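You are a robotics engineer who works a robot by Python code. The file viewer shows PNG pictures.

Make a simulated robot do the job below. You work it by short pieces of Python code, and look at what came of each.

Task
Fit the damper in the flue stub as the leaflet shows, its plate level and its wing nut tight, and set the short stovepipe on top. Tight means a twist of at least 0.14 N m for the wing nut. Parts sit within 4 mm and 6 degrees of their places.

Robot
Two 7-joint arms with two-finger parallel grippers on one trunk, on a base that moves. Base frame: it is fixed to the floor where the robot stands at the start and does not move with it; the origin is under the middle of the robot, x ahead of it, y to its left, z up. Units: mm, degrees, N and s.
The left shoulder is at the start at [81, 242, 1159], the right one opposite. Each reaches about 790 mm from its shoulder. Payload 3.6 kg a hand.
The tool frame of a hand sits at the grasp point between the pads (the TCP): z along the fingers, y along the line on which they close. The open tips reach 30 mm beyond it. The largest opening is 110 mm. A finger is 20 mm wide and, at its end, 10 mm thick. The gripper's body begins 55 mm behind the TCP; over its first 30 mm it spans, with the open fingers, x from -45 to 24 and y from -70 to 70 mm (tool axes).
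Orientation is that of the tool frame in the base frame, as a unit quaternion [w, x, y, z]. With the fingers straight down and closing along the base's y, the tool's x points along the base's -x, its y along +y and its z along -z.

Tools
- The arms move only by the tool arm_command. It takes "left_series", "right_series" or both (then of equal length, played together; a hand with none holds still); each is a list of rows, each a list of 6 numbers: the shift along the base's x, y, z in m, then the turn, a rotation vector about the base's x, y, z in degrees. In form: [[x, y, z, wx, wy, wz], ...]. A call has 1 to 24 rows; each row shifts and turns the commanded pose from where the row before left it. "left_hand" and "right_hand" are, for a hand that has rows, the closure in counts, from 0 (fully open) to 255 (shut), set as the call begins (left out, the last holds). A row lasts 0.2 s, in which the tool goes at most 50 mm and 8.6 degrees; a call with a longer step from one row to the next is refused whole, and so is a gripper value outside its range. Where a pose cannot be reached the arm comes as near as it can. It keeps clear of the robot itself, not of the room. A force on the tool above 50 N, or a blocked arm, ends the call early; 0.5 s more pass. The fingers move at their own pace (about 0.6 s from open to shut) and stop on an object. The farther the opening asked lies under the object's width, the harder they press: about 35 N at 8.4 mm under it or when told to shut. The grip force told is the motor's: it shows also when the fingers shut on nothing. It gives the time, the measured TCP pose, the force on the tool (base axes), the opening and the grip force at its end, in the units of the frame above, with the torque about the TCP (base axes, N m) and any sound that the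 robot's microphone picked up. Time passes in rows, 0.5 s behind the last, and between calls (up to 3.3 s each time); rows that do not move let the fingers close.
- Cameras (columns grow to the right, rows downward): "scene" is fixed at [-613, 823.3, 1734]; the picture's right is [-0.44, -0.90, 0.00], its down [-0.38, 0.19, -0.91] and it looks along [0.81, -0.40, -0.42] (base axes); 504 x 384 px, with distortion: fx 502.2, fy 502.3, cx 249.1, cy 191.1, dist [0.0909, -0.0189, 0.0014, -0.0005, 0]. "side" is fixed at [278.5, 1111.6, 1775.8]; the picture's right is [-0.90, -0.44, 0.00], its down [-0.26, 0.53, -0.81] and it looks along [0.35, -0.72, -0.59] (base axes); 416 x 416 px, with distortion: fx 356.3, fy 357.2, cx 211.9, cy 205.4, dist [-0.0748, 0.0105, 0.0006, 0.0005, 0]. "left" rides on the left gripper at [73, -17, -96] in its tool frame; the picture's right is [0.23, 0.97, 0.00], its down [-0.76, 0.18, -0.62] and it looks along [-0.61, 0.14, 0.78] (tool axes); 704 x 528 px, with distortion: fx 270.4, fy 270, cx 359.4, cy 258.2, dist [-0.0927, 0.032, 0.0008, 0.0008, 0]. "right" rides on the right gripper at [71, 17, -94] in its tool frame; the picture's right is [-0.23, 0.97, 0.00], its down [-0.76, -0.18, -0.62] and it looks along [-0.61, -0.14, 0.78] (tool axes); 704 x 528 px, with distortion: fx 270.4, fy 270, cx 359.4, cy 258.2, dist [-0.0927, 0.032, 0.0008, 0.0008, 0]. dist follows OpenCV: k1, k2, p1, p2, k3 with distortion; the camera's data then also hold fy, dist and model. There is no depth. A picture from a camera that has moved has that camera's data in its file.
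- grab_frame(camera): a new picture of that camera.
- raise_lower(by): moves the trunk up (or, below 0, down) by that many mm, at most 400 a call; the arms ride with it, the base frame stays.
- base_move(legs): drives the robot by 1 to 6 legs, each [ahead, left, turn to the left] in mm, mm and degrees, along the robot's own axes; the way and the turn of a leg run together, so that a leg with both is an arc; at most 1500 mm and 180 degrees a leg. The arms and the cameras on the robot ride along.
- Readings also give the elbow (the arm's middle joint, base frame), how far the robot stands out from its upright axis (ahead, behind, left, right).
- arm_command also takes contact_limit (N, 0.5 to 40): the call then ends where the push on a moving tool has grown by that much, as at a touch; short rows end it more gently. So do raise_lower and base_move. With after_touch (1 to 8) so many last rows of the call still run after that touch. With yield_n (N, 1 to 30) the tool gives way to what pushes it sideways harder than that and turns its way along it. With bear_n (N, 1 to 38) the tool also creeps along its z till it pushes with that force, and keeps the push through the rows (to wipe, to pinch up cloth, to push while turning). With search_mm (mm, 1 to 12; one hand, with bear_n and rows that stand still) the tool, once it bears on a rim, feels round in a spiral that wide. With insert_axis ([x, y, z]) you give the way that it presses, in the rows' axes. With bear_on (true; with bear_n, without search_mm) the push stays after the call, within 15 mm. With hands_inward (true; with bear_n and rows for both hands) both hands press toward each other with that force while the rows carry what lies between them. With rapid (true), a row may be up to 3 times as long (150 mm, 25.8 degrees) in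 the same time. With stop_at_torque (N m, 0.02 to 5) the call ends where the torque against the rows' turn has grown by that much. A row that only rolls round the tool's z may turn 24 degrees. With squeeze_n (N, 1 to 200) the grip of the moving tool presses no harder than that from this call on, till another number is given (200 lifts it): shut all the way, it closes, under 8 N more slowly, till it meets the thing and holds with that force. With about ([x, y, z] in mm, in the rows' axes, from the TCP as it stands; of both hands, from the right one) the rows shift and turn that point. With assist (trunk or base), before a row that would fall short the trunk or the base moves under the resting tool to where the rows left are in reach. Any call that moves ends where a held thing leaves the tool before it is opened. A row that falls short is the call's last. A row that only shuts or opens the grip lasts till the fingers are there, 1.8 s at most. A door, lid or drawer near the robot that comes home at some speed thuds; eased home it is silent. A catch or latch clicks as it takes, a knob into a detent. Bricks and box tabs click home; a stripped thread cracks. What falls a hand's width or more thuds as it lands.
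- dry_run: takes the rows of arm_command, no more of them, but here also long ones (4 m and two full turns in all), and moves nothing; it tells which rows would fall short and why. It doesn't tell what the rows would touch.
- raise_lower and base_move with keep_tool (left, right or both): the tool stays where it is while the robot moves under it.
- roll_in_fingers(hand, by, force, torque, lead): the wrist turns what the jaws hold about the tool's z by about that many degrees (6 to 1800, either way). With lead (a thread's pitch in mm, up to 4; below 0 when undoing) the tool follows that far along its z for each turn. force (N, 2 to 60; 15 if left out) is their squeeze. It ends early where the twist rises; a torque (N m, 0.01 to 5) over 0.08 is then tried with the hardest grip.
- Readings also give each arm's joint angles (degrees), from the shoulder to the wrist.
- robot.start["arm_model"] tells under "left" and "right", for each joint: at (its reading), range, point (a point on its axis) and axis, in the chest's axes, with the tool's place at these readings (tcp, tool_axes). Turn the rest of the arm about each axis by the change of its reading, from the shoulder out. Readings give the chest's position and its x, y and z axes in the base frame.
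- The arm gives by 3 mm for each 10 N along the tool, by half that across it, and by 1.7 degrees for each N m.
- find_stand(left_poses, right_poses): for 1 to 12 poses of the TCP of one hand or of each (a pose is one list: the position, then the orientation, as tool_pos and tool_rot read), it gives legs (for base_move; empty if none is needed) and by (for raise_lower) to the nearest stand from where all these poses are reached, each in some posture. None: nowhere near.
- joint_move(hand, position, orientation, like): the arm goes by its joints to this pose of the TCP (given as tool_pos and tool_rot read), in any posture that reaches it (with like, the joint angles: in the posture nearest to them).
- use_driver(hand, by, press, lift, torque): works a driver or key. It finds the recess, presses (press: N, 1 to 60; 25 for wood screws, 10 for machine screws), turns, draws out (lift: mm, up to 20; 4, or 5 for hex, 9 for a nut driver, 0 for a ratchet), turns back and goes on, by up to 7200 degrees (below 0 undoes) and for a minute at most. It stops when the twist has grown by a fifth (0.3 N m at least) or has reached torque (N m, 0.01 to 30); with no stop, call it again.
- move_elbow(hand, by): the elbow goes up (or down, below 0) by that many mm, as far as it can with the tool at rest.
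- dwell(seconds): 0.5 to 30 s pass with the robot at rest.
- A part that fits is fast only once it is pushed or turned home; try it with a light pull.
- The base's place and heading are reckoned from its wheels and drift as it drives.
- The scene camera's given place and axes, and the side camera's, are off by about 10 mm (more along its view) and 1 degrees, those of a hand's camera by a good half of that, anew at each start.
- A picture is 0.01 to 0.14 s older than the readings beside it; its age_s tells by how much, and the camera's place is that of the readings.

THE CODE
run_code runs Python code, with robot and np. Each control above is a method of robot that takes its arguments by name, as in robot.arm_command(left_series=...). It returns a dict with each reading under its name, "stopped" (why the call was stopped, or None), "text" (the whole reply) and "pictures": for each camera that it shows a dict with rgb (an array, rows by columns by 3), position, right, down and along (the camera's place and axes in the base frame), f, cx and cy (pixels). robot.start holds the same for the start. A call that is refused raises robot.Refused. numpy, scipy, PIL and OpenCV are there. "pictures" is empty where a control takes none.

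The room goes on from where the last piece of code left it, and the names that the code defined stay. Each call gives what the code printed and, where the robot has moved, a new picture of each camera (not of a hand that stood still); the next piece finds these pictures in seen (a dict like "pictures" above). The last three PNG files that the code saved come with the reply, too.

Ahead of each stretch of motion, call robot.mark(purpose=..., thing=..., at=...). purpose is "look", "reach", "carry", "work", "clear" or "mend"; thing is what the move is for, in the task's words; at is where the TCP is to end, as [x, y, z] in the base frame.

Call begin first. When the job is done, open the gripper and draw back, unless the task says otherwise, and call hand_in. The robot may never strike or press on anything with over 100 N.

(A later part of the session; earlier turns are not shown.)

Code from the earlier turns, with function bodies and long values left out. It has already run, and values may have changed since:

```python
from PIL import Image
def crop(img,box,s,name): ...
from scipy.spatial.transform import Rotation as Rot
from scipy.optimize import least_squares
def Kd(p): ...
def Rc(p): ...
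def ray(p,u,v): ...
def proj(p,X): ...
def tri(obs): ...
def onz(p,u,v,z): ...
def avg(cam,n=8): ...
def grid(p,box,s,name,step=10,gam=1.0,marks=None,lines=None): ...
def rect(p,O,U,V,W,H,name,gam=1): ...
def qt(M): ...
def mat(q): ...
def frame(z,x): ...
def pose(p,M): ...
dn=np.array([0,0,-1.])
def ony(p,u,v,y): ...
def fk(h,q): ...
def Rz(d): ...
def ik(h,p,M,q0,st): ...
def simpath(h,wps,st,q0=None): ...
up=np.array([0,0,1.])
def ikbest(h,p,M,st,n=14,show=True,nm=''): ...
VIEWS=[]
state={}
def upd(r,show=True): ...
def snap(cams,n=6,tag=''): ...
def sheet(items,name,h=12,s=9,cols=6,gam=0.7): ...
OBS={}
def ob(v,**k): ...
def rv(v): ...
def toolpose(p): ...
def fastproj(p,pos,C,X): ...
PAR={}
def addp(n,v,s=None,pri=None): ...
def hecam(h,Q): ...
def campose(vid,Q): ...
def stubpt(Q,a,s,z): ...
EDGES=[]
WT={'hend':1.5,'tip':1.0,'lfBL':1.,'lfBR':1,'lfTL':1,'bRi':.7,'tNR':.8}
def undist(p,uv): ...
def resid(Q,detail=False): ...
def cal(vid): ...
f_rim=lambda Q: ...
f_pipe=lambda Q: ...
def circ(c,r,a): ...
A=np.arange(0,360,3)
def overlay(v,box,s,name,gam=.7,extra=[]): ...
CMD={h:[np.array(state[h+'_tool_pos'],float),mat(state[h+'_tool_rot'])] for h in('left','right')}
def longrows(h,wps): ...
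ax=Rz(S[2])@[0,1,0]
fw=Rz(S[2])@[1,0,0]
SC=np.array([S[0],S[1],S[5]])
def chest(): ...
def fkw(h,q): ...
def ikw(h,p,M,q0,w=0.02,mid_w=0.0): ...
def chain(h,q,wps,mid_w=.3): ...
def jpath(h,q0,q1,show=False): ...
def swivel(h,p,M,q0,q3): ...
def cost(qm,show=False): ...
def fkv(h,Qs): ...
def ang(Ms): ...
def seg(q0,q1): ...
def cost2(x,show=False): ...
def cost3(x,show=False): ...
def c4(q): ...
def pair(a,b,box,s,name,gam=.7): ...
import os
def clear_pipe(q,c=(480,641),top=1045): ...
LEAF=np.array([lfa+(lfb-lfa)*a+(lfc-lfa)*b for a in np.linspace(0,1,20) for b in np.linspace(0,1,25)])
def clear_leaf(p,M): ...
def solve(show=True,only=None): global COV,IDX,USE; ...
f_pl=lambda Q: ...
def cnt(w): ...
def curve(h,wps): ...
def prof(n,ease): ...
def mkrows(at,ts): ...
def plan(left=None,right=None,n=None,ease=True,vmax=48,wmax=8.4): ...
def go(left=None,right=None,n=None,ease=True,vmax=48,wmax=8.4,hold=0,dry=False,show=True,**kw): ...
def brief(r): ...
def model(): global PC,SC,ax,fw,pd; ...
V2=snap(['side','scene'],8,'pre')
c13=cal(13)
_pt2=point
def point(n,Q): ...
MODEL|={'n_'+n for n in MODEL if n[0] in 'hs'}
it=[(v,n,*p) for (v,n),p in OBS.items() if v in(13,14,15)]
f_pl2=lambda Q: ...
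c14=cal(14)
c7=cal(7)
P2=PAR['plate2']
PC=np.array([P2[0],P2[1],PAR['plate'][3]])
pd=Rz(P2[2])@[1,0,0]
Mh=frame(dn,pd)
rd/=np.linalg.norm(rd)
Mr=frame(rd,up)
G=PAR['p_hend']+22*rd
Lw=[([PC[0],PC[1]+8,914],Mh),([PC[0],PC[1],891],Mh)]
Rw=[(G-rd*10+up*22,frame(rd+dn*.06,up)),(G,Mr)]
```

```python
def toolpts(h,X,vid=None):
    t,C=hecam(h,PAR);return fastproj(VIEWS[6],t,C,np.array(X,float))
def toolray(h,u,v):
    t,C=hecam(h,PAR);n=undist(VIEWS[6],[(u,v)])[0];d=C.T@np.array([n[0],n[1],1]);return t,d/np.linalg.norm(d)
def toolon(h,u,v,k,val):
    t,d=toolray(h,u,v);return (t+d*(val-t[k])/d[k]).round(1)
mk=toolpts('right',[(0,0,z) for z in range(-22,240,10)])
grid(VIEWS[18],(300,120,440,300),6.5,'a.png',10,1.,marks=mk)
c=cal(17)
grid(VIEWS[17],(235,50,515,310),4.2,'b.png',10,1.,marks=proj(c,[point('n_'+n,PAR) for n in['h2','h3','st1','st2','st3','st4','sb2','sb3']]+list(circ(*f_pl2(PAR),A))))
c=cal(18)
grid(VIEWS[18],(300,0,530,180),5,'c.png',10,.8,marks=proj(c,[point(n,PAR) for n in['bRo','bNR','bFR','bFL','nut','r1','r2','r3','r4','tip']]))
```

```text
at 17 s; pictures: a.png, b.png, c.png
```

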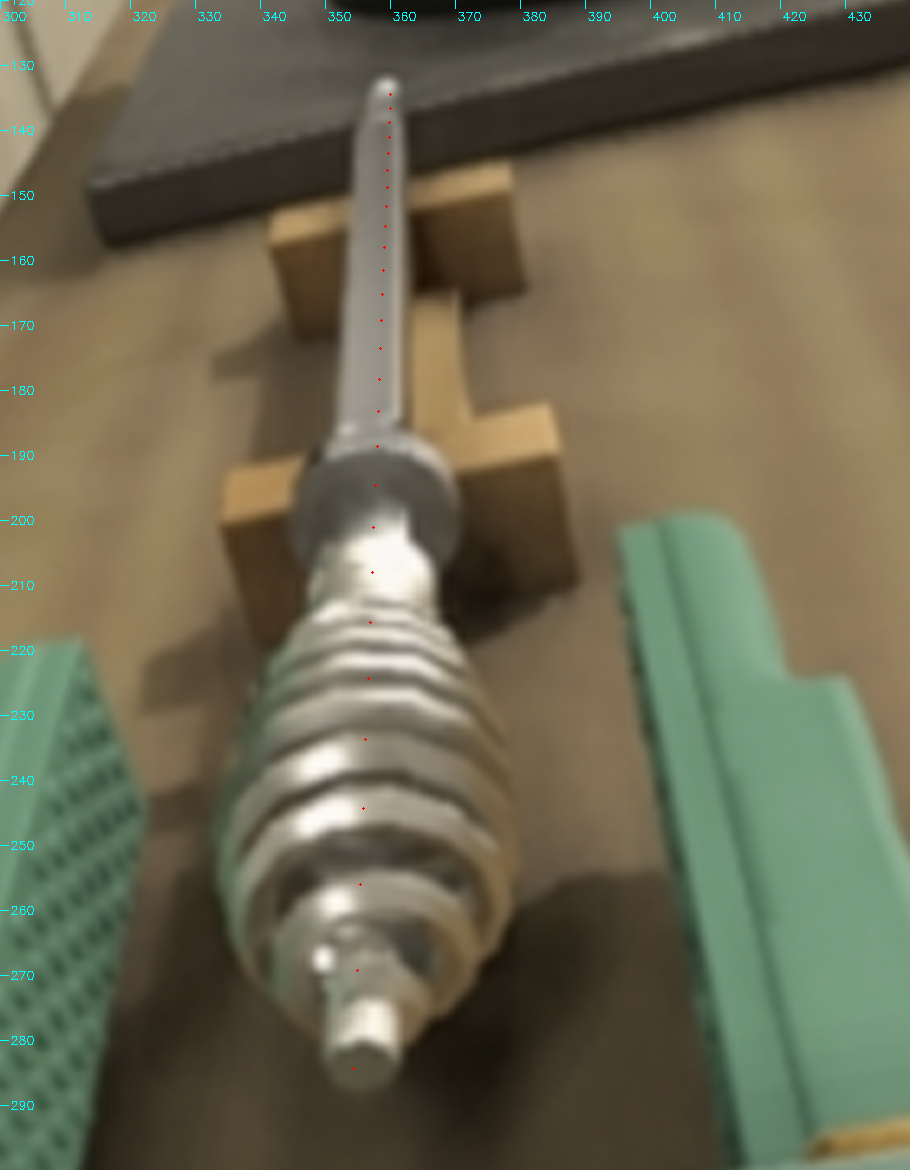

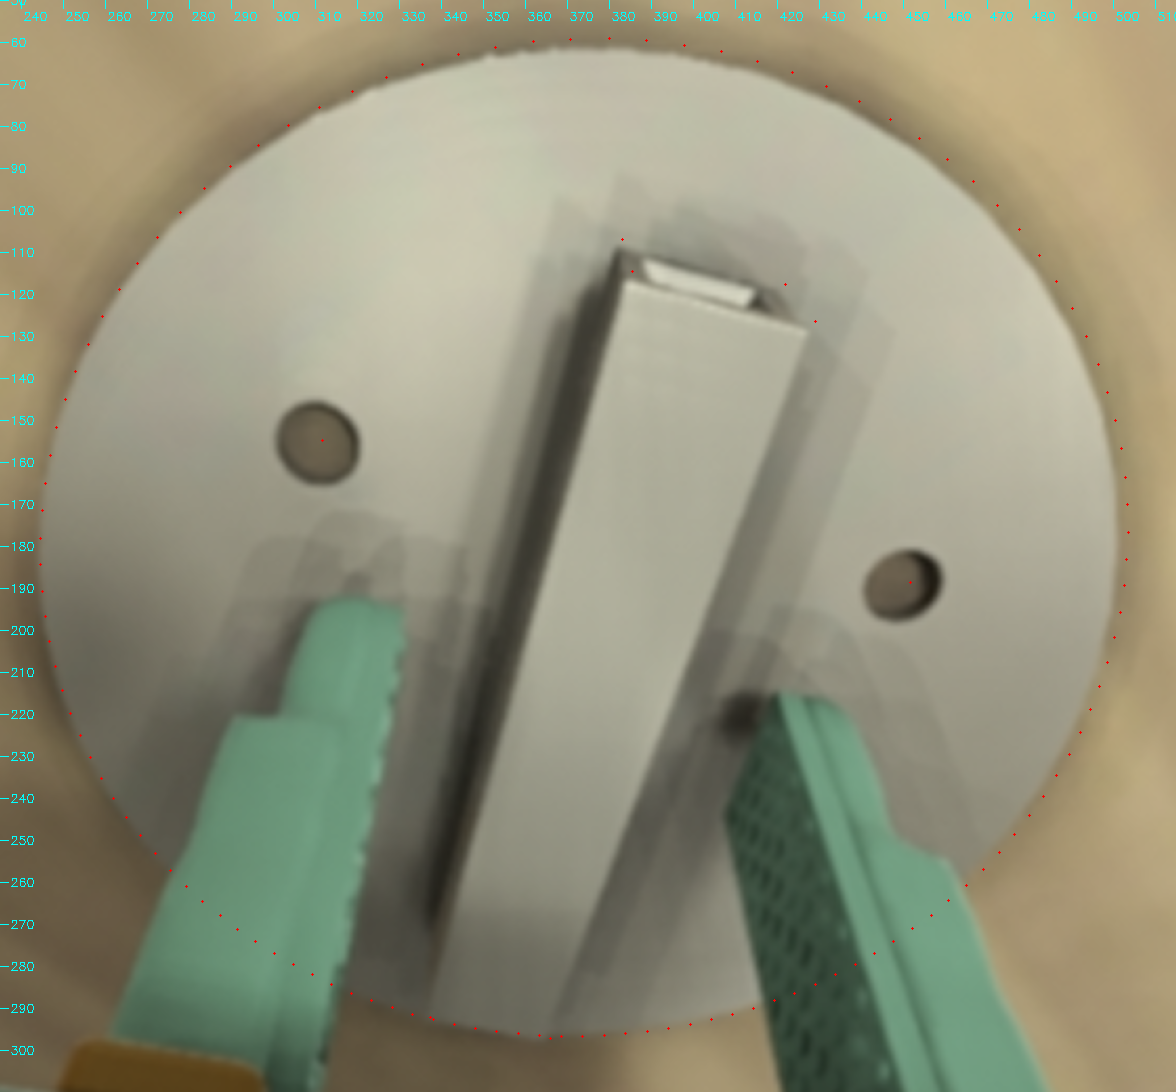

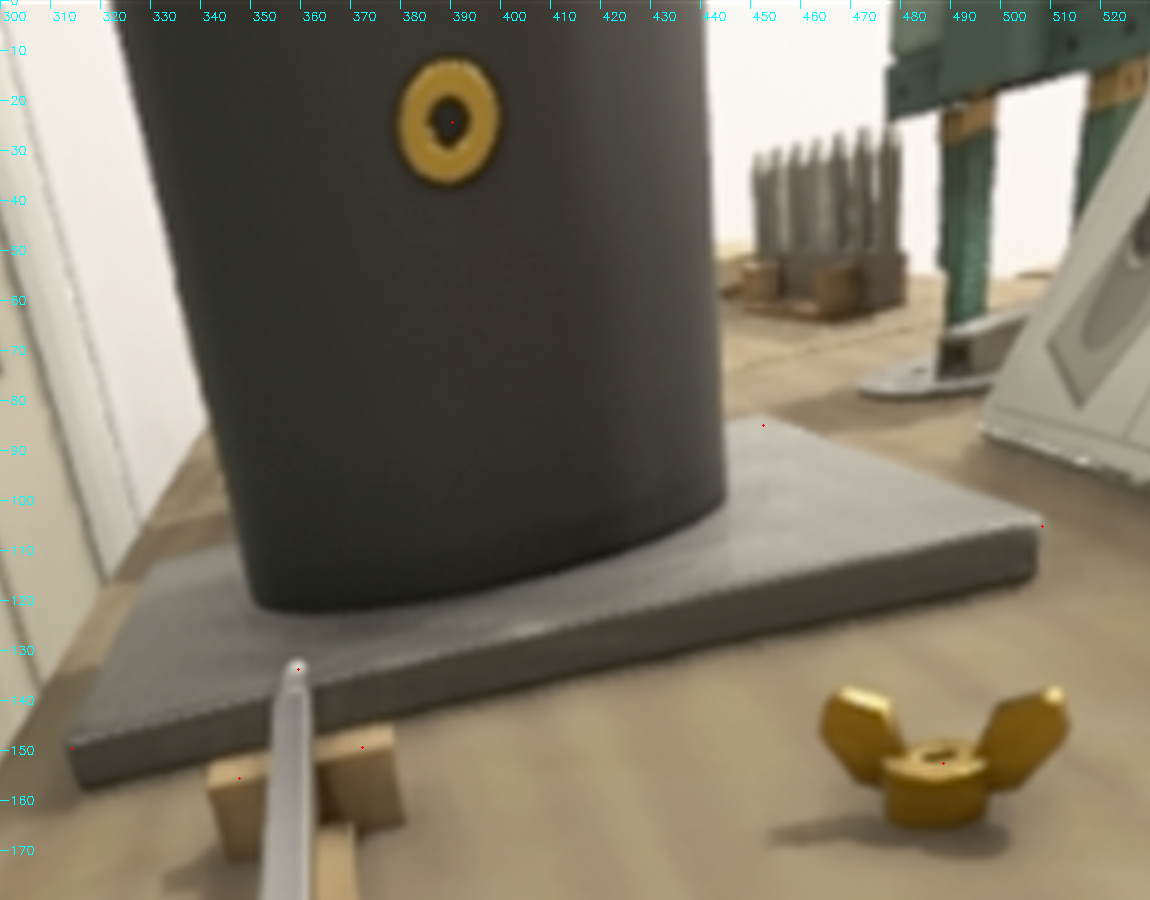

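```python
r=go([([PC[0],PC[1],881],Mh)],n=6,ease=False,contact_limit=3)
print('touch z',state['left_tool_pos'])
if r['stopped']:
    CMD['left']=[np.array([PC[0],PC[1],state['left_tool_pos'][2]]),Mh]
    r=upd(robot.arm_command(left_series=[[0,0,0.0004,0,0,0],[0]*6,[0]*6],right_series=[[0]*6]*3,left_hand=255,right_hand=255),False);CMD['left'][0][2]+=.4;brief(r)
    V=snap(['left','right'],8,'gripped')
```

```text
time_s: 19.0
left_tool_pos: [754.3, 593.1, 884.2]
left_tool_rot: [-0.002, 0.926, 0.378, 0.001]
left_ft_force: [0.0, 0.6, 0.1]
left_moment: [0.0, -0.03, 0.01]
left_grip_width: 44.4
left_gripper_force: 0.1
left_joint angles: [92.2, 59.3, -94.3, 65.5, -117.3, 93.9, 32.3]
left_elbow: [474.3, 642.8, 1134.0]
right_tool_pos: [531.1, -37.2, 872.5]
right_tool_rot: [-0.536, 0.463, 0.537, 0.459]
right_ft_force: [0.5, 0.4, 0.5]
right_moment: [-0.02, 0.01, 0.01]
right_grip_width: 46.6
right_gripper_force: 0.1
right_joint angles: [62.7, 47.3, -85.6, 74.5, -41.9, 94.3, -147.3]
right_elbow: [319.3, -290.0, 1017.3]
left joints allow a turn about the tool's z of: [200.0, -140.0]
stops so far: 1
stopped in row 6 (left hand): the force on the tool changed by as much as was asked; the commanded pose now lies on the row's line, as far along as the tool got
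left meas-cmd [0. 0. 0.] [0. 0. 0.]
right meas-cmd [-0.3  0.6  0. ] [-0.3   0.15 -0.42]
touch z [754.3, 593.1, 884.2]
time_s: 20.1
left_tool_pos: [753.8, 593.5, 884.5]
left_tool_rot: [-0.001, 0.926, 0.377, 0.0]
left_ft_force: [-0.5, 0.3, -0.3]
left_mean force: [0.4, -0.27, 0.22]
left_moment: [0.16, -0.03, -0.04]
left_grip_width: 17.8
left_gripper_force: 35.0
left_joint angles: [92.2, 59.5, -94.3, 65.7, -117.3, 93.9, 32.3]
left_elbow: [472.7, 643.9, 1135.3]
right_tool_pos: [531.2, -37.9, 872.1]
right_tool_rot: [-0.536, 0.462, 0.537, 0.459]
right_ft_force: [0.0, 0.3, 0.2]
right_mean force: [-0.13, 0.22, 0.18]
right_moment: [-0.03, 0.01, -0.02]
right_grip_width: 23.3
right_gripper_force: 34.5
right_joint angles: [62.7, 47.3, -85.6, 74.4, -42.0, 94.5, -147.3]
right_elbow: [320.1, -290.7, 1023.3]
left joints allow a turn about the tool's z of: [200.0, -140.0]
right joints allow a turn about the tool's z of: [350.0, -30.0]
stops so far: 1
left meas-cmd [-1.2 -0.6 -0.1] [ 0.11  0.04 -0.03]
right meas-cmd [-0.2 -0.1 -0.4] [-0.24  0.1  -0.36]
view 19 left gripped
view 20 right gripped
at 20 s; pictures: scene, right, left, side
```

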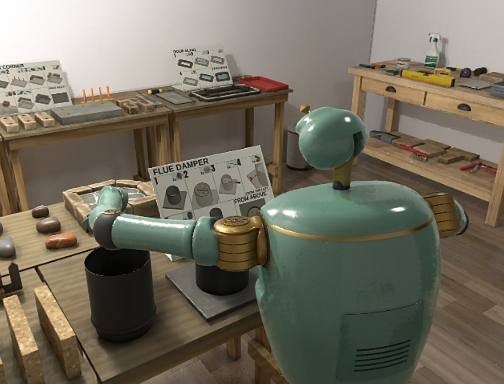

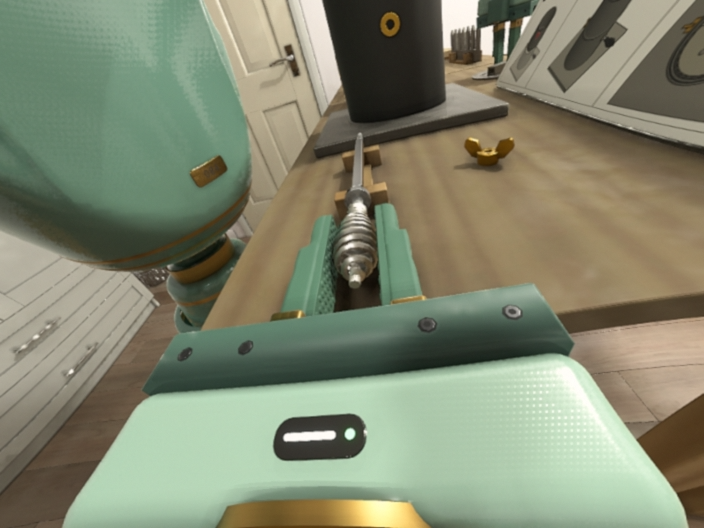

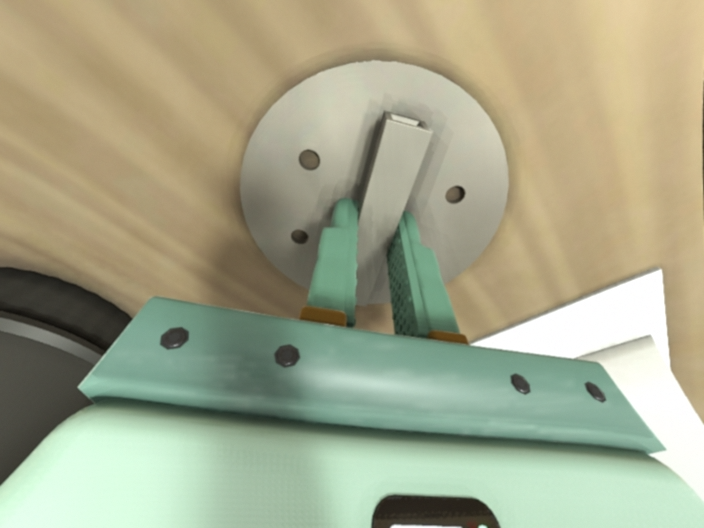

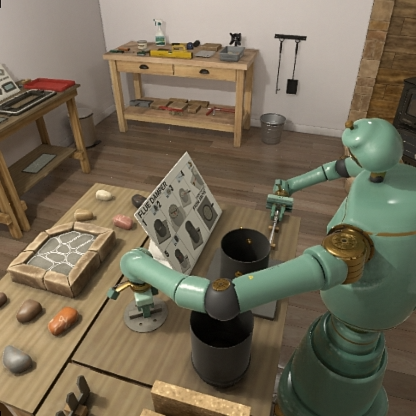

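```python
model()
Ms=frame(dn,ax);Mi=frame(ax,up)
def sl(a,b,t): return Rot.from_rotvec(Rot.from_matrix(b@a.T).as_rotvec()*t).as_matrix()@a
Lw=[([PC[0]-3,PC[1]-2,935],Mh),([690,530,1050],sl(Mh,Ms,.35)),([590,412,1088],sl(Mh,Ms,.8)),([SC[0],SC[1],1078],Ms)]
Rw=[(G+up*35,Mr),(SC-ax*350+up*(-15)-fw*18,Mi),(SC-ax*343,Mi)]
o=go(Lw,Rw,n=18,dry=True)
print([clear_leaf(p,M) for p,M in o['left'][1]])
print('plate-leaflet',[round(np.linalg.norm(circ(p-up*32,69,np.arange(0,360,15))[:,None]-LEAF[None],axis=2).min()) for p,M in o['left'][1]])
robot.mark(purpose='carry',thing='damper plate',at=[float(SC[0]),float(SC[1]),995.])
r=go(Lw,Rw,n=18,hold=2)
V=snap(['left','right'],8,'over stub')
```

```text
every row is in reach
[58, 70, 90, 114, 127, 119, 103, 87, 73, 58, 61, 76, 96, 120, 144, 165, 181, 190, 195]
plate-leaflet [89, 98, 117, 138, 149, 138, 116, 90, 70, 61, 63, 77, 98, 123, 147, 168, 183, 192, 197]
time_s: 24.2
left_tool_pos: [529.4, 345.1, 1078.1]
left_tool_rot: [-0.002, 0.647, 0.762, 0.0]
left_ft_force: [0.0, 0.4, -5.4]
left_mean force: [-0.16, -0.01, -5.96]
left_moment: [0.01, 0.02, 0.01]
left_grip_width: 17.8
left_gripper_force: 35.4
left_joint angles: [106.3, 53.7, -73.6, 129.6, -120.4, 131.2, 140.0]
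left_elbow: [492.4, 618.2, 1192.6]
right_tool_pos: [586.0, 6.5, 972.3]
right_tool_rot: [-0.536, 0.461, 0.537, 0.46]
right_ft_force: [-0.1, 0.2, -1.2]
right_mean force: [0.17, -0.12, -0.73]
right_moment: [-0.08, 0.0, 0.0]
right_grip_width: 23.0
right_gripper_force: 35.3
right_joint angles: [73.0, 43.6, -82.2, 79.4, -38.0, 86.2, -129.8]
right_elbow: [354.8, -281.4, 1052.5]
left joints allow a turn about the tool's z of: [320.0, -50.0]
right joints allow a turn about the tool's z of: [340.0, -50.0]
stops so far: 1
left meas-cmd [-1.1 -0.5  0.1] [0.15 0.17 0.12]
right meas-cmd [ 0.6 -0.5 -0.2] [-0.11 -0.01 -0.49]
view 21 left over stub
view 22 right over stub
at 24 s; pictures: scene, right, left, side
```

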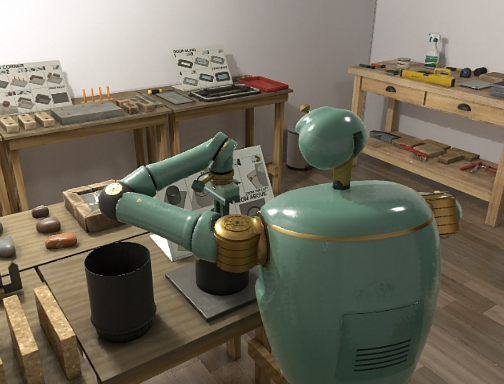

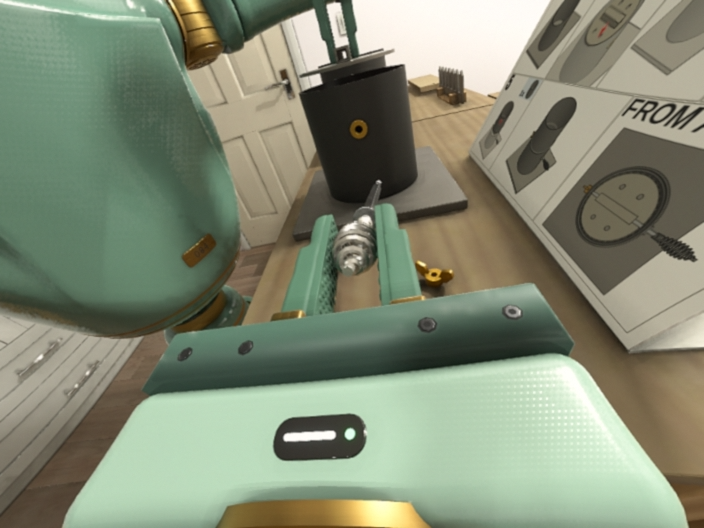

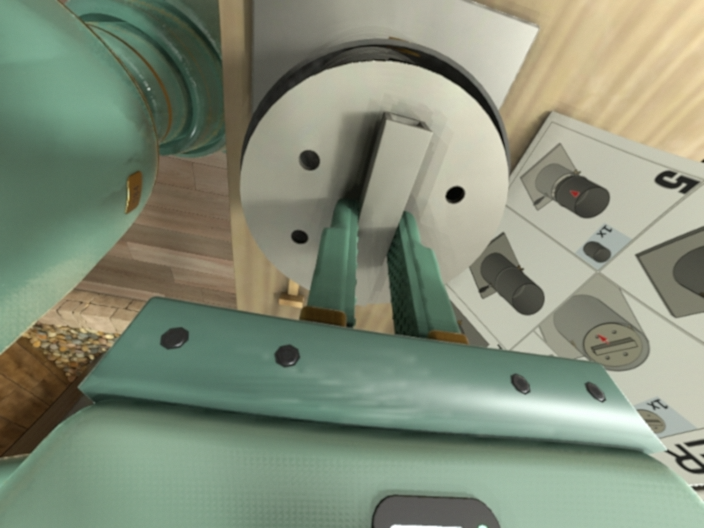

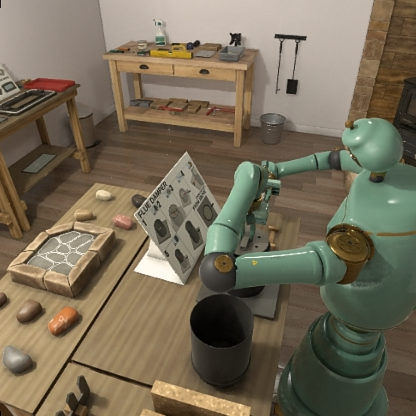

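```python
V3=snap(['right'],6,'over stub again')
pair(VIEWS[22],V3['right'],(315,165,415,290),6.5,'a.png',.9)
overlay(22,(280,0,480,240),5,'b.png',.7)
overlay(21,(220,0,560,310),3.6,'c.png',.7)
```

```text
view 23 right over stub again
at 24 s; pictures: a.png, b.png, c.png
```

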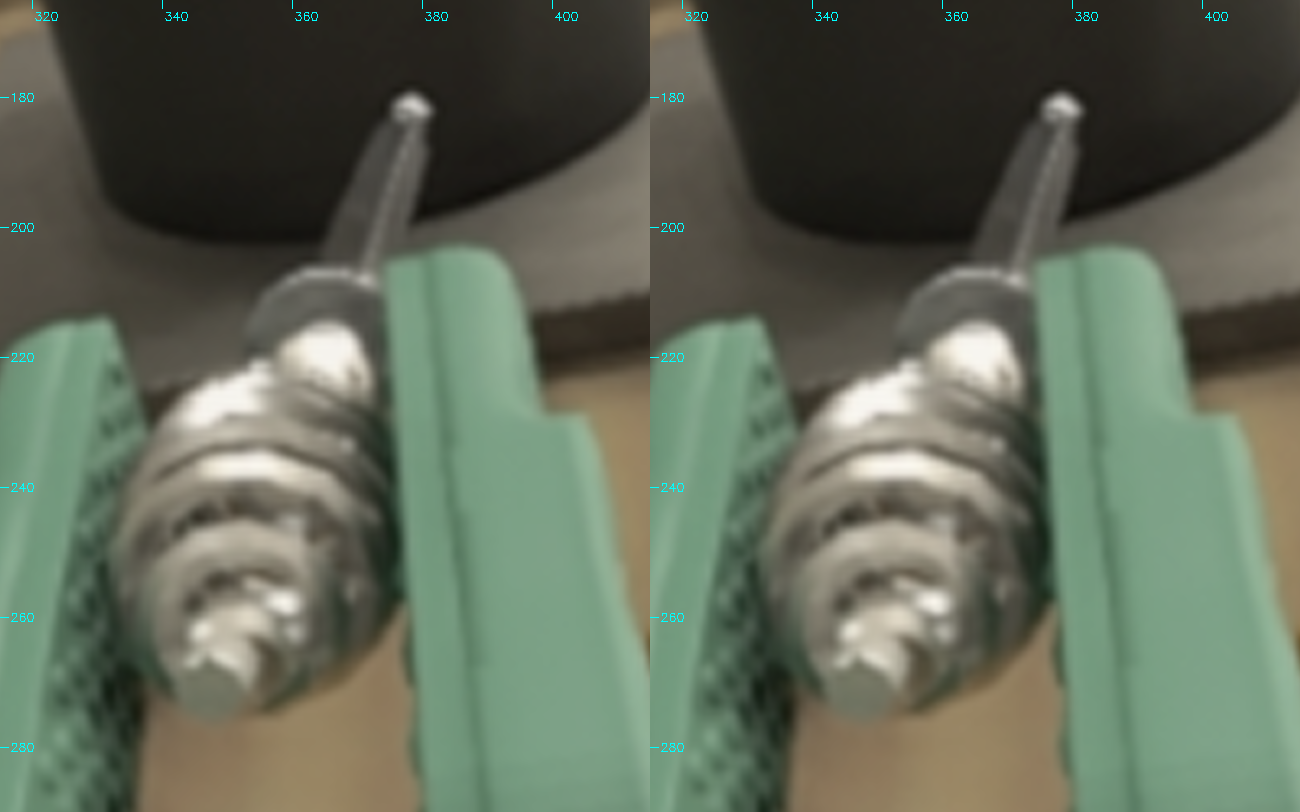

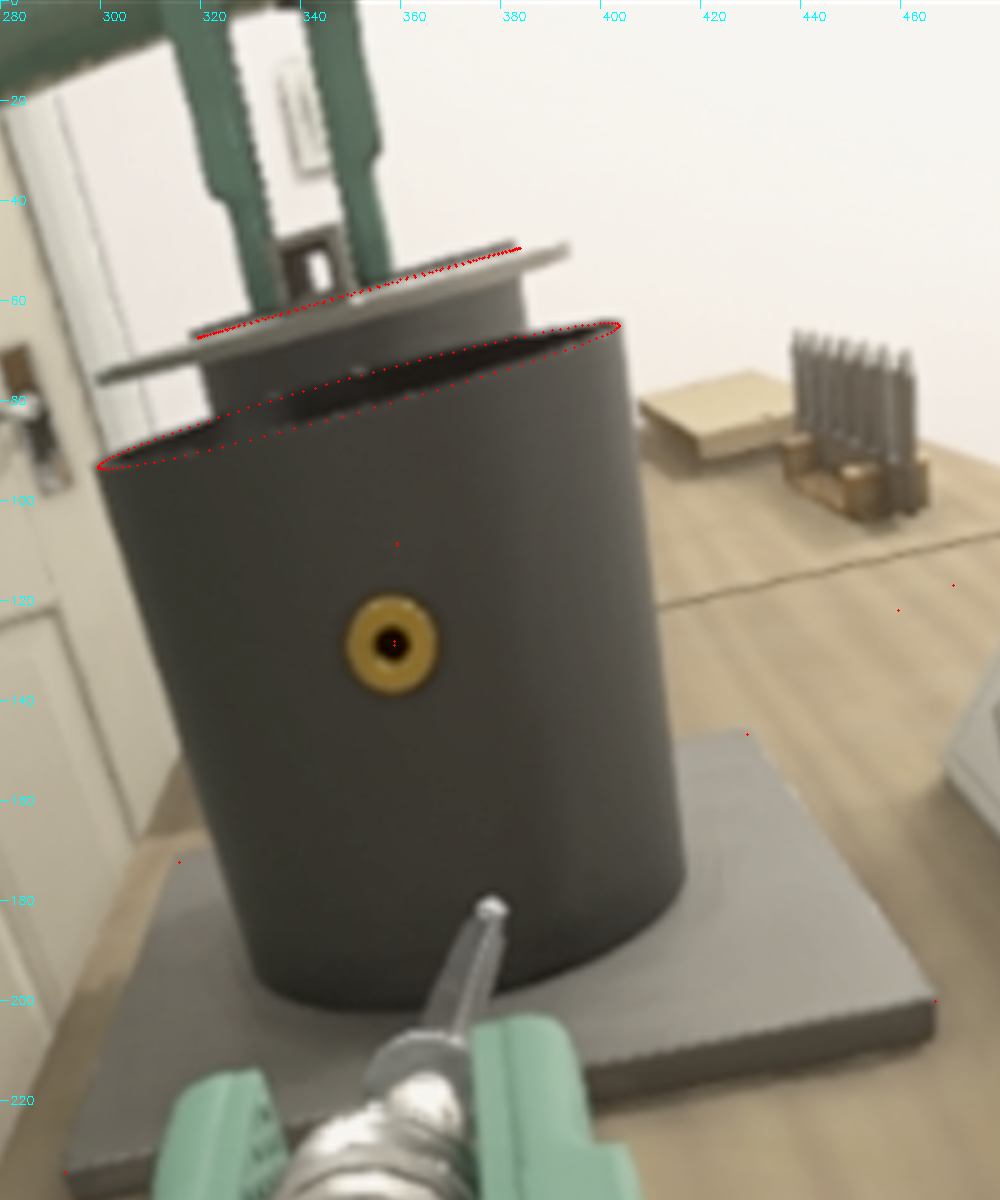

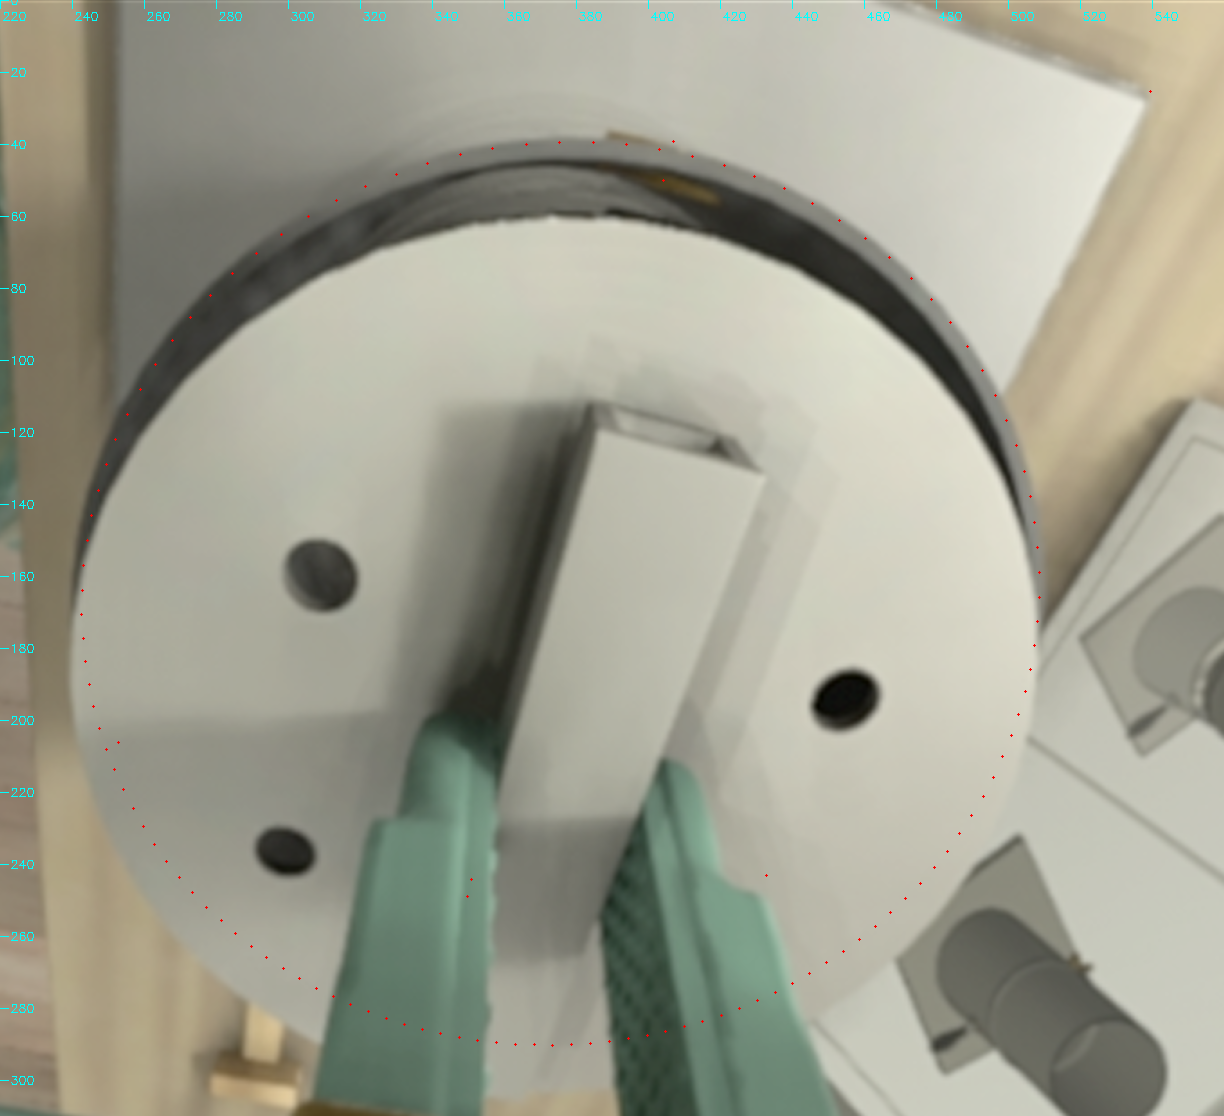

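```python
def rodfit(obs,x0=None,show=True):
    # obs: list of (s, u, v, sigma); pose = point at s=30, pitch (tip down +), yaw
    def axis(x):
        d=np.array([-np.sin(np.radians(x[3])),np.sin(np.radians(x[4])),0]);d[2]=np.sqrt(1-d@d);return np.array(x[:3]),d
    def f(x):
        p,d=axis(x);e=[(toolpts('right',[p+d*(s-30)])[0]-(u,v))/sg for s,u,v,sg in obs]
        return np.r_[np.concatenate(e),x[1]/.4,x[0]/2,(x[2]-8)/2]
    s=least_squares(f,[0,0,8,0,0]);p,d=axis(s.x)
    if show: print('pose',s.x.round(2),'res',s.fun.round(1),'tip',(p+d*230.3).round(1))
    return p,d
p0,d0=rodfit([(0,355.3,283.8,.5),(79.3,357.3,200.3,1),(259,359.3,133.8,.5)])
p1,d1=rodfit([(0,347.6,271.3,.5),(79.3,364.3,218.3,1.5),(259,378.2,181.7,.5)])
def rodmarks(p,d,roll=0):
    y=np.cross(d,[1,0,0]);y/=np.linalg.norm(y);x=np.cross(y,d);c,s=np.cos(np.radians(roll)),np.sin(np.radians(roll));x,y=c*x+s*y,c*y-s*x
    X=[p+d*(t-30)+4*a*x+4*b*y for t in range(100,236,8) for a,b in((1,1),(1,-1),(-1,1))]
    X+=[p+d*(79.3-30)+9*(np.cos(a)*x+np.sin(a)*y) for a in np.radians(range(0,360,15))]
    return toolpts('right',X)
o=[]
for v,(p,d),box in((20,(p0,d0),(335,125,385,215)),(22,(p1,d1),(345,150,395,240))):
    grid(VIEWS[v],box,12,'_t.png',10,.7,marks=rodmarks(p,d));o.append(np.array(Image.open('_t.png')))
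Image.fromarray(np.hstack(o)).save('a.png');os.remove('_t.png')
```

```text
pose [-0.03  0.21  8.45 -0.31 -0.23] res [-0.3 -0.1  0.1  0.5 -0.1 -0.1  0.5 -0.   0.2] tip [  1.2  -0.7 238.7]
pose [-0.67  0.11  7.84 15.15  2.53] res [-0.2 -0.1  0.6  0.8 -0.2 -0.1  0.3 -0.3 -0.1] tip [-60.9  10.3 229.9]
at 24 s; pictures: a.png
```

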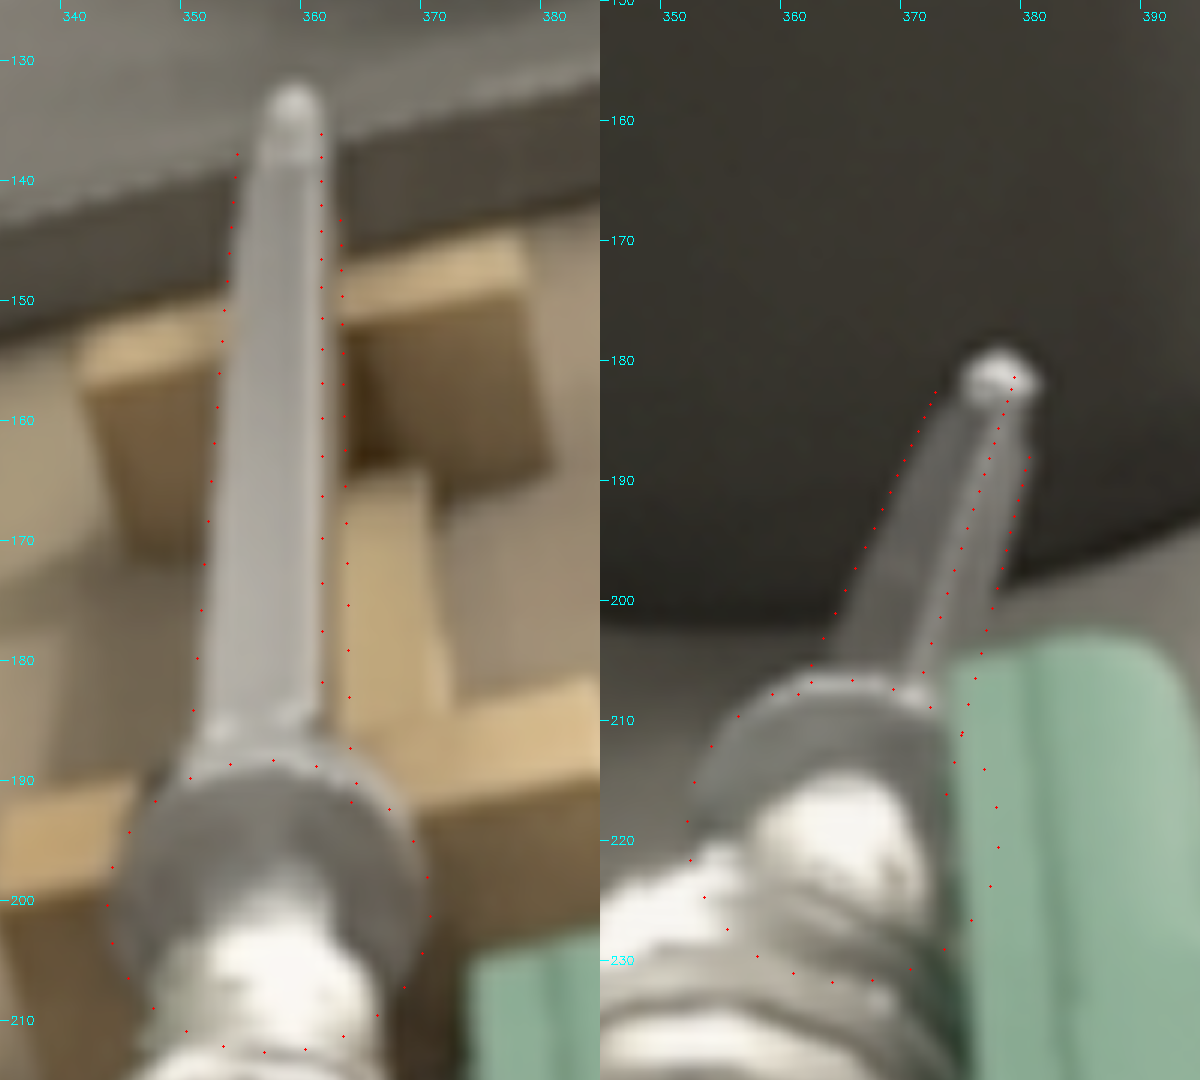

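```python
ob(17,n_h3=(310.6,155.4),n_h2=(450.1,189.3),n_st3=(383.8,116.5),n_st2=(427,128.8),n_sb3=(382,108.8))
ob(18,bRo=(389.8,24),bNR=(313.3,148.3),bFR=(508,104),bFL=(452,82.8),nut=(487.7,151))
ob(22,bRo=(358.4,128.7),bNR=(292.8,234.3),bFR=(467.3,200),bFL=(429.5,145.6),bNL=(315.6,171.2))
ob(21,bFL=(538.7,26.8),lfBL=(551.5,111),r1=(0,0));OBS.pop((21,'r1'))
addp('pin',[0,0,30.4,0,0,0],[3,.4,.3,.5,.7,.5])
def lefttool(vid,Q):
    p=VIEWS[vid]
    if 'T0' not in p: p['T0']=toolpose(p)
    tp,tR=p['T0'];n=Q.get('v%d'%vid)
    return (tp+n[:3],rv(n[3:])@tR) if n is not None else (tp,tR)
def pin(Q,a,b,h):
    # plate frame (a along the sleeve toward the camera, b to its left seen from above, h up) into the left tool frame
    x=Q['pin'];return x[:3]+rv(x[3:])@np.array([a,-b,-h])
_pt3=point
def point(n,Q):
    if n.startswith('i'):
        vid=int(n[1:3]);m=n[4:];tp,tR=lefttool(vid,Q);P=Q['plate'];s=Q['slv'];a,b={'1':(-1,-1),'2':(1,-1),'3':(1,1),'4':(-1,1)}[m[-1]]
        X=pin(Q,a*P[4],b*P[5],0) if m[0]=='h' else pin(Q,a*s[0],b*s[1],s[2] if m[1]=='t' else 0)
        return tp+tR@X
    return _pt3(n,Q)
ob(21,i21_h3=(309.3,159.9),i21_h2=(454.8,194.2),i21_h4=(299.3,236.3),i21_st3=(385.7,119),i21_st2=(432.3,130.8),i21_sb3=(384,111.2),i21_st4=(358.3,264.3));OBS.pop((21,'i21_st4'))
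ob(22,i21_st4=(334.3,48.3),i21_st1=(348,44.5))
MODEL|={n for v,n in OBS if n.startswith('i')}
for n in MODEL:
    if n[0]=='i' and n[4]=='s': WT[n]=.8
it=[(v,n,*p) for (v,n),p in OBS.items() if v in(17,18,21,22)]
sheet(it,'a.png',cols=6)
grid(VIEWS[22],(322,35,365,72),24,'b.png',5,.6)
EDGES.append((21,f_rim,undist(VIEWS[21],[(378,41.3),(330,49.5),(290,71),(260,105),(440,51),(475,79),(500,120)]),.5))
EDGES.append((17,f_pl2,undist(VIEWS[17],[(245,178),(378,61.5),(501,180),(366,297),(295,89),(460,90),(265,120),(490,130)]),.5))
solve()
```

```text
cost 142.3 580
he_left [-5.51, -1.21, 4.03, 0.8, 0.41, 0.48] +-[0.3, 0.4, 0.4, 0.1, 0.1, 0.1]
he_right [3.06, 1.31, -15.65, -0.06, 0.52, 0.47] +-[0.3, 0.4, 0.5, 0.1, 0.1, 0.1]
he_scene [10.33, 13.54, 19.52, -0.25, 0.57, 0.87] +-[5.1, 4.4, 3.4, 0.2, 0.2, 0.1]
he_side [-5.29, 2.55, -8.34, 0.43, -0.52, -0.09] +-[3.7, 3.3, 2.0, 0.2, 0.2, 0.1]
start [-0.27, -4.1, 0.24] +-[1.0, 1.2, 0.1]
stub [530.54, 345.33, 9.18, 863.67, 123.45, 972.26, 74.46, 78.99, 1026.41, 75.95] +-[0.3, 0.3, 0.1, 0.4, 0.2, 0.5, 0.4, 0.6, 0.4, 0.2]
plate [757.09, 665.42, 43.53, 854.49, 22.11, 36.1] +-[0.5, 0.4, 0.2, 0.5, 0.1, 0.1]
scr [22.49, -65.14, 25.18, 45.84] +-[0.6, 0.5, 0.3, 0.4]
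fing [9.31, 55.26, 28.48] +-[0.3, 0.3, 0.6]
v2 [0.09, 0.16, 0.66, -0.1, -0.1, 0.06] 
v3 [-0.09, -0.22, -0.93, -0.05, 0.14, 0.02] 
v6 [0.61, -0.26, 0.07, 0.01, -0.07, -0.02] 
v7 [-0.6, 0.6, 0.45, 0.05, 0.07, 0.0] 
p_tip [493.72, 197.19, 873.1] +-[1.0, 1.1, 1.3]
p_tNR [438.07, -86.38, 850.35] +-[1.2, 2.4, 3.3]
p_r1 [488.55, 140.32, 866.88] +-[0.5, 0.6, 0.7]
p_lfBR [751.05, 25.4, 855.72] +-[1.5, 2.3, 2.0]
p_lfBL [701.8, 441.58, 855.75] +-[1.2, 0.9, 1.6]
p_stand [893.72, 463.38, 853.3] +-[0.9, 1.6, 1.4]
p_lfTL [852.77, 460.03, 1114.74] +-[2.9, 1.6, 1.3]
p_r3 [504.14, 41.81, 867.13] +-[0.5, 0.6, 0.6]
p_hend [534.79, -59.99, 874.61] +-[1.0, 1.1, 1.4]
pipe [480.12, 641.14, 1048.19, 76.05] +-[0.7, 0.5, 0.9, 0.3]
prad [68.24] +-[0.2]
slv [50.0, 8.86, 16.61] +-[0.2, 0.1, 0.3]
v10 [0.46, -0.15, -0.03, -0.04, -0.07, 0.13] 
v11 [-0.42, 0.21, -0.3, 0.04, 0.12, -0.01] 
p_nut [621.84, 107.53, 859.21] +-[0.4, 0.6, 0.5]
p_r2 [514.71, 145.83, 866.89] +-[0.5, 0.6, 0.6]
plate2 [754.95, 594.11, 44.31] +-[0.4, 0.5, 0.2]
v13 [-0.57, -0.36, 0.21, 0.0, -0.01, -0.03] 
v14 [-0.27, -0.1, -0.23, -0.06, 0.06, 0.01] 
p_r4 [530.68, 46.32, 867.13] +-[0.5, 0.7, 0.7]
pin [1.32, -0.07, 30.5, -0.06, 0.01, 0.08] +-[0.4, 0.2, 0.3, 0.3, 0.4, 0.2]
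v17 [0.53, 0.15, 0.25, 0.03, -0.02, 0.01] 
v18 [0.32, -0.23, -0.29, -0.11, 0.0, -0.06] 
v21 [0.05, -0.02, 0.02, 0.05, 0.01, 0.06] 
v22 [-0.09, 0.3, 0.03, -0.06, -0.02, 0.03] 
{(0, 'bFL'): [-0.4, -0.9], (1, 'bFL'): [-0.1, -1.0], (2, 'bNR'): [-1.1, -0.4], (2, 'bNL'): [-0.7, 1.0], (3, 'bNR'): [-0.2, 1.2], (6, 'bNR'): [0.0, -0.9], (6, 'lfBR'): [1.2, -0.2], (10, 'lfBR'): [1.1, 0.6], (11, 'st3'): [0.3, 1.0], (13, 'n_sb2'): [0.9, 0.4], ('right', 'fa'): [1.5, -1.0], ('right', 'fb'): [1.0, -0.1], ('edge', 1, 6): [-0.0, 1.0], ('edge', 3, 1): [-1.0, 0.6], ('edge', 4, 0): [0.3, 1.0], ('edge', 5, 6): [-0.0, 0.9], ('edge', 6, 2): [-0.3, 0.9], ('edge', 8, 0): [0.0, 1.2], ('edge', 10, 10): [0.1, 0.9]}
at 24 s; pictures: a.png, b.png
```

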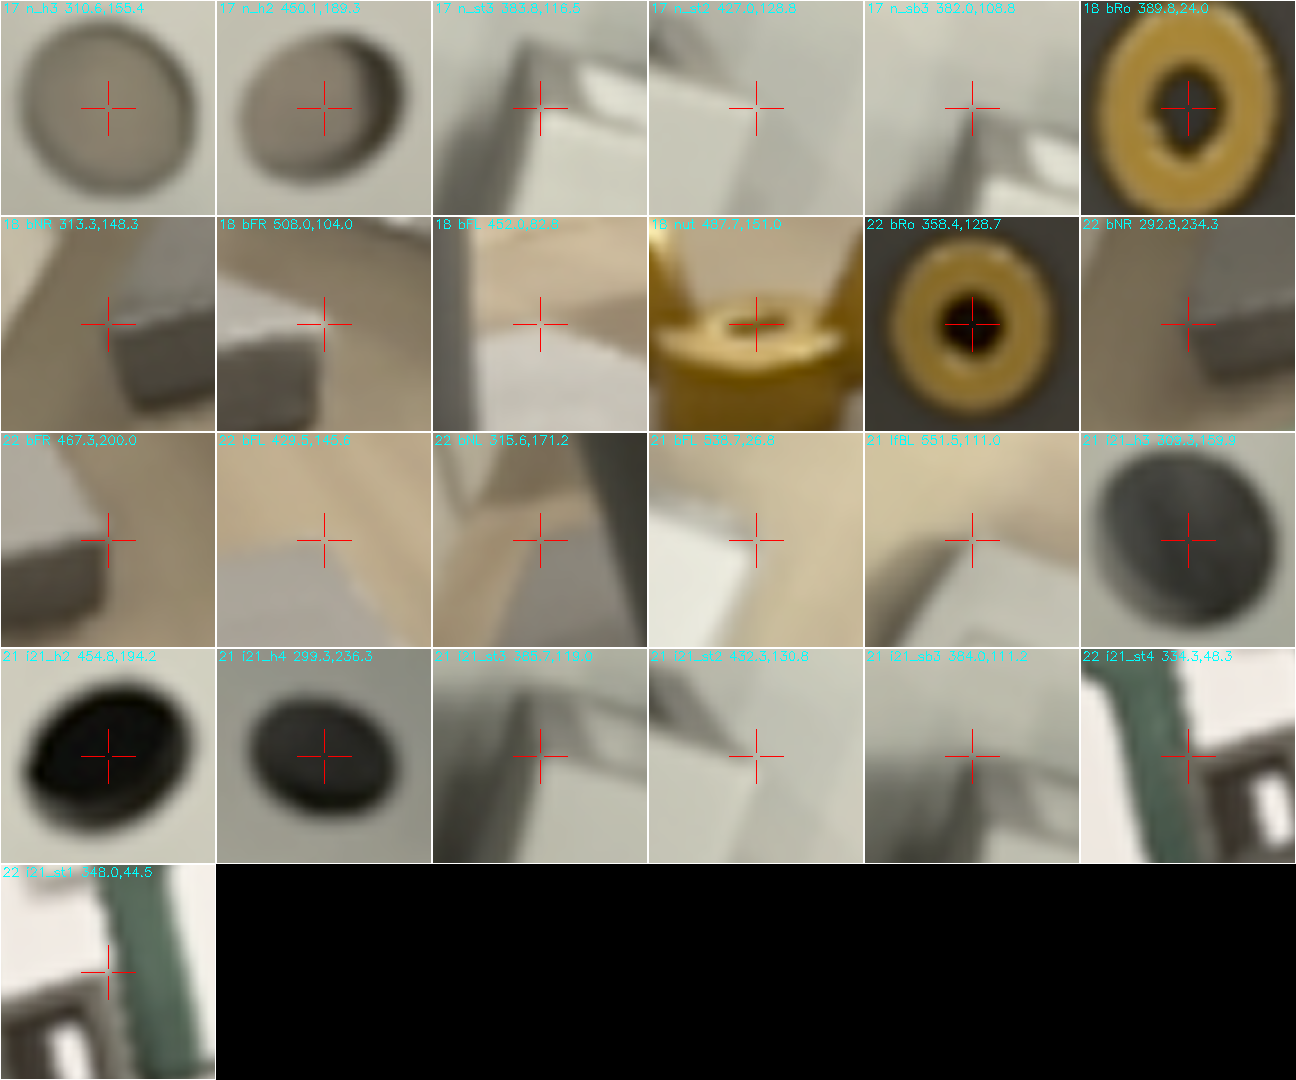

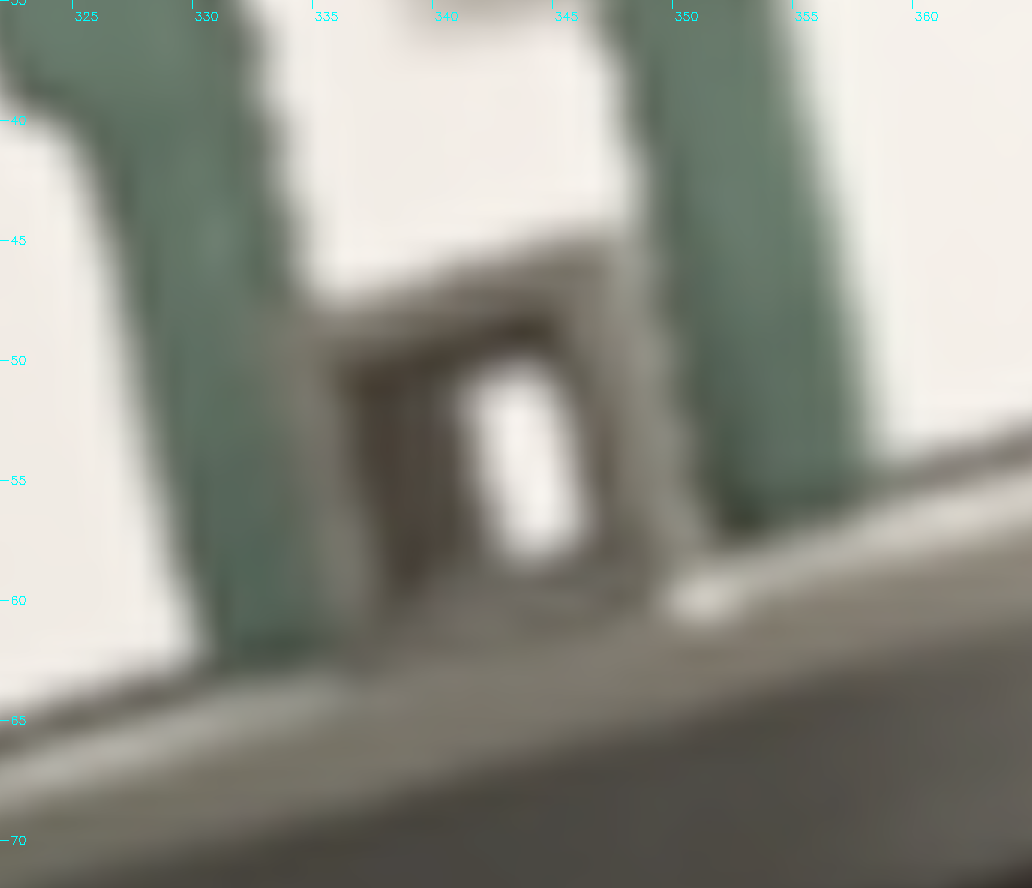

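```python
model();Ms=frame(dn,ax);Mi=frame(ax,up)
tp,tR=lefttool(21,PAR);c22=cal(22)
for uv in[(343.8,54.3),(343.3,50.0),(344.3,58.7)]:
    o_,r_=ray(c22,*uv);o2=tR.T@(o_-tp);r2=tR.T@r_
    print(uv,[(o2+r2*(x-o2[0])/r2[0]).round(1) for x in(-45,0,45)])
print('left true-cmd',(tp-CMD['left'][0]).round(2),np.degrees(Rot.from_matrix(tR@CMD['left'][1].T).as_rotvec()).round(2))
tp2,tR2=lefttool(22,PAR)
print('right true-cmd',(tp2-CMD['right'][0]).round(2),np.degrees(Rot.from_matrix(tR2@CMD['right'][1].T).as_rotvec()).round(2))
tipT=p1+d1*230.3;print('tip now',tp2+tR2@tipT)
```

```text
(343.8, 54.3) [array([-45. ,   1.3,  22.3]), array([ 0. , -0.9, 22.1]), array([45. , -3.1, 22. ])]
(343.3, 50.0) [array([-45. ,   1.8,  17.9]), array([ 0. , -0.3, 17.2]), array([45. , -2.5, 16.5])]
(344.3, 58.7) [array([-45. ,   0.7,  26.9]), array([ 0. , -1.5, 27.3]), array([45. , -3.8, 27.6])]
left true-cmd [-1.03 -1.26 -0.34] [0.2  0.13 0.14]
right true-cmd [ 0.05 -0.08 -0.22] [-0.22 -0.03 -0.34]
tip now [560.2138438  235.39900732 910.51131185]
at 24 s; pictures: none, as the robot has not moved
```

```python
offL=np.array([-1.0,-0.8,-0.1])
TL_=SC-1.3*ax+up*22.2-offL
dW=tR2@d1;tipW=tp2+tR2@tipT
BM=SC-76.7*ax
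tgt=BM-dW*14
Rt=CMD['right'][0]+(tgt-tipW);print(TL_,Rt,dW)
Lw=[(TL_+up*55,Ms),(TL_,Ms)];Rw=[(Rt,CMD['right'][1])]
go(Lw,Rw,n=12,dry=True)
robot.mark(purpose='carry',thing='damper plate into the flue stub',at=[float(v) for v in TL_])
r=go(Lw,Rw,n=12,hold=2)
print('pipe clearance',clear_pipe(np.array(state['left_joint angles'])))
V=snap(['left','right'],8,'plate in')
overlay(V['right']['id'],(310,130,420,290),7,'a.png',.7)
overlay(V['left']['id'],(230,0,540,310),3.8,'b.png',.6)
```

```text
[531.75114466 344.84509058 994.5559516 ] [ 569.45804237   27.77061515 1037.94725608] [-0.10489325  0.95849188 -0.26512398]
every row is in reach
time_s: 27.2
left_tool_pos: [531.9, 344.2, 993.8]
left_tool_rot: [-0.002, 0.647, 0.762, 0.0]
left_ft_force: [-0.1, -0.2, -4.8]
left_mean force: [-0.06, 0.08, -5.76]
left_moment: [-0.02, 0.0, 0.02]
left_grip_width: 17.8
left_gripper_force: 35.1
left_joint angles: [93.9, 55.4, -77.8, 133.3, -128.7, 121.0, 145.3]
left_elbow: [489.1, 629.6, 1141.8]
right_tool_pos: [571.6, 28.1, 1036.3]
right_tool_rot: [-0.537, 0.461, 0.538, 0.458]
right_ft_force: [-0.7, -0.1, -0.7]
right_mean force: [0.42, -0.31, -0.89]
right_moment: [-0.11, 0.0, 0.0]
right_grip_width: 23.0
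right_gripper_force: 35.5
right_joint angles: [76.8, 47.4, -79.0, 92.0, -34.8, 76.6, -117.6]
right_elbow: [346.5, -295.6, 1073.5]
left joints allow a turn about the tool's z of: [330.0, -50.0]
right joints allow a turn about the tool's z of: [330.0, -60.0]
stops so far: 1
left meas-cmd [ 0.1 -0.6 -0.8] [0.15 0.17 0.15]
right meas-cmd [ 2.1  0.3 -1.6] [-0.24  0.1  -0.26]
pipe clearance 103
view 24 left plate in
view 25 right plate in
at 27 s; pictures: scene, right, left, side, a.png, b.png
```

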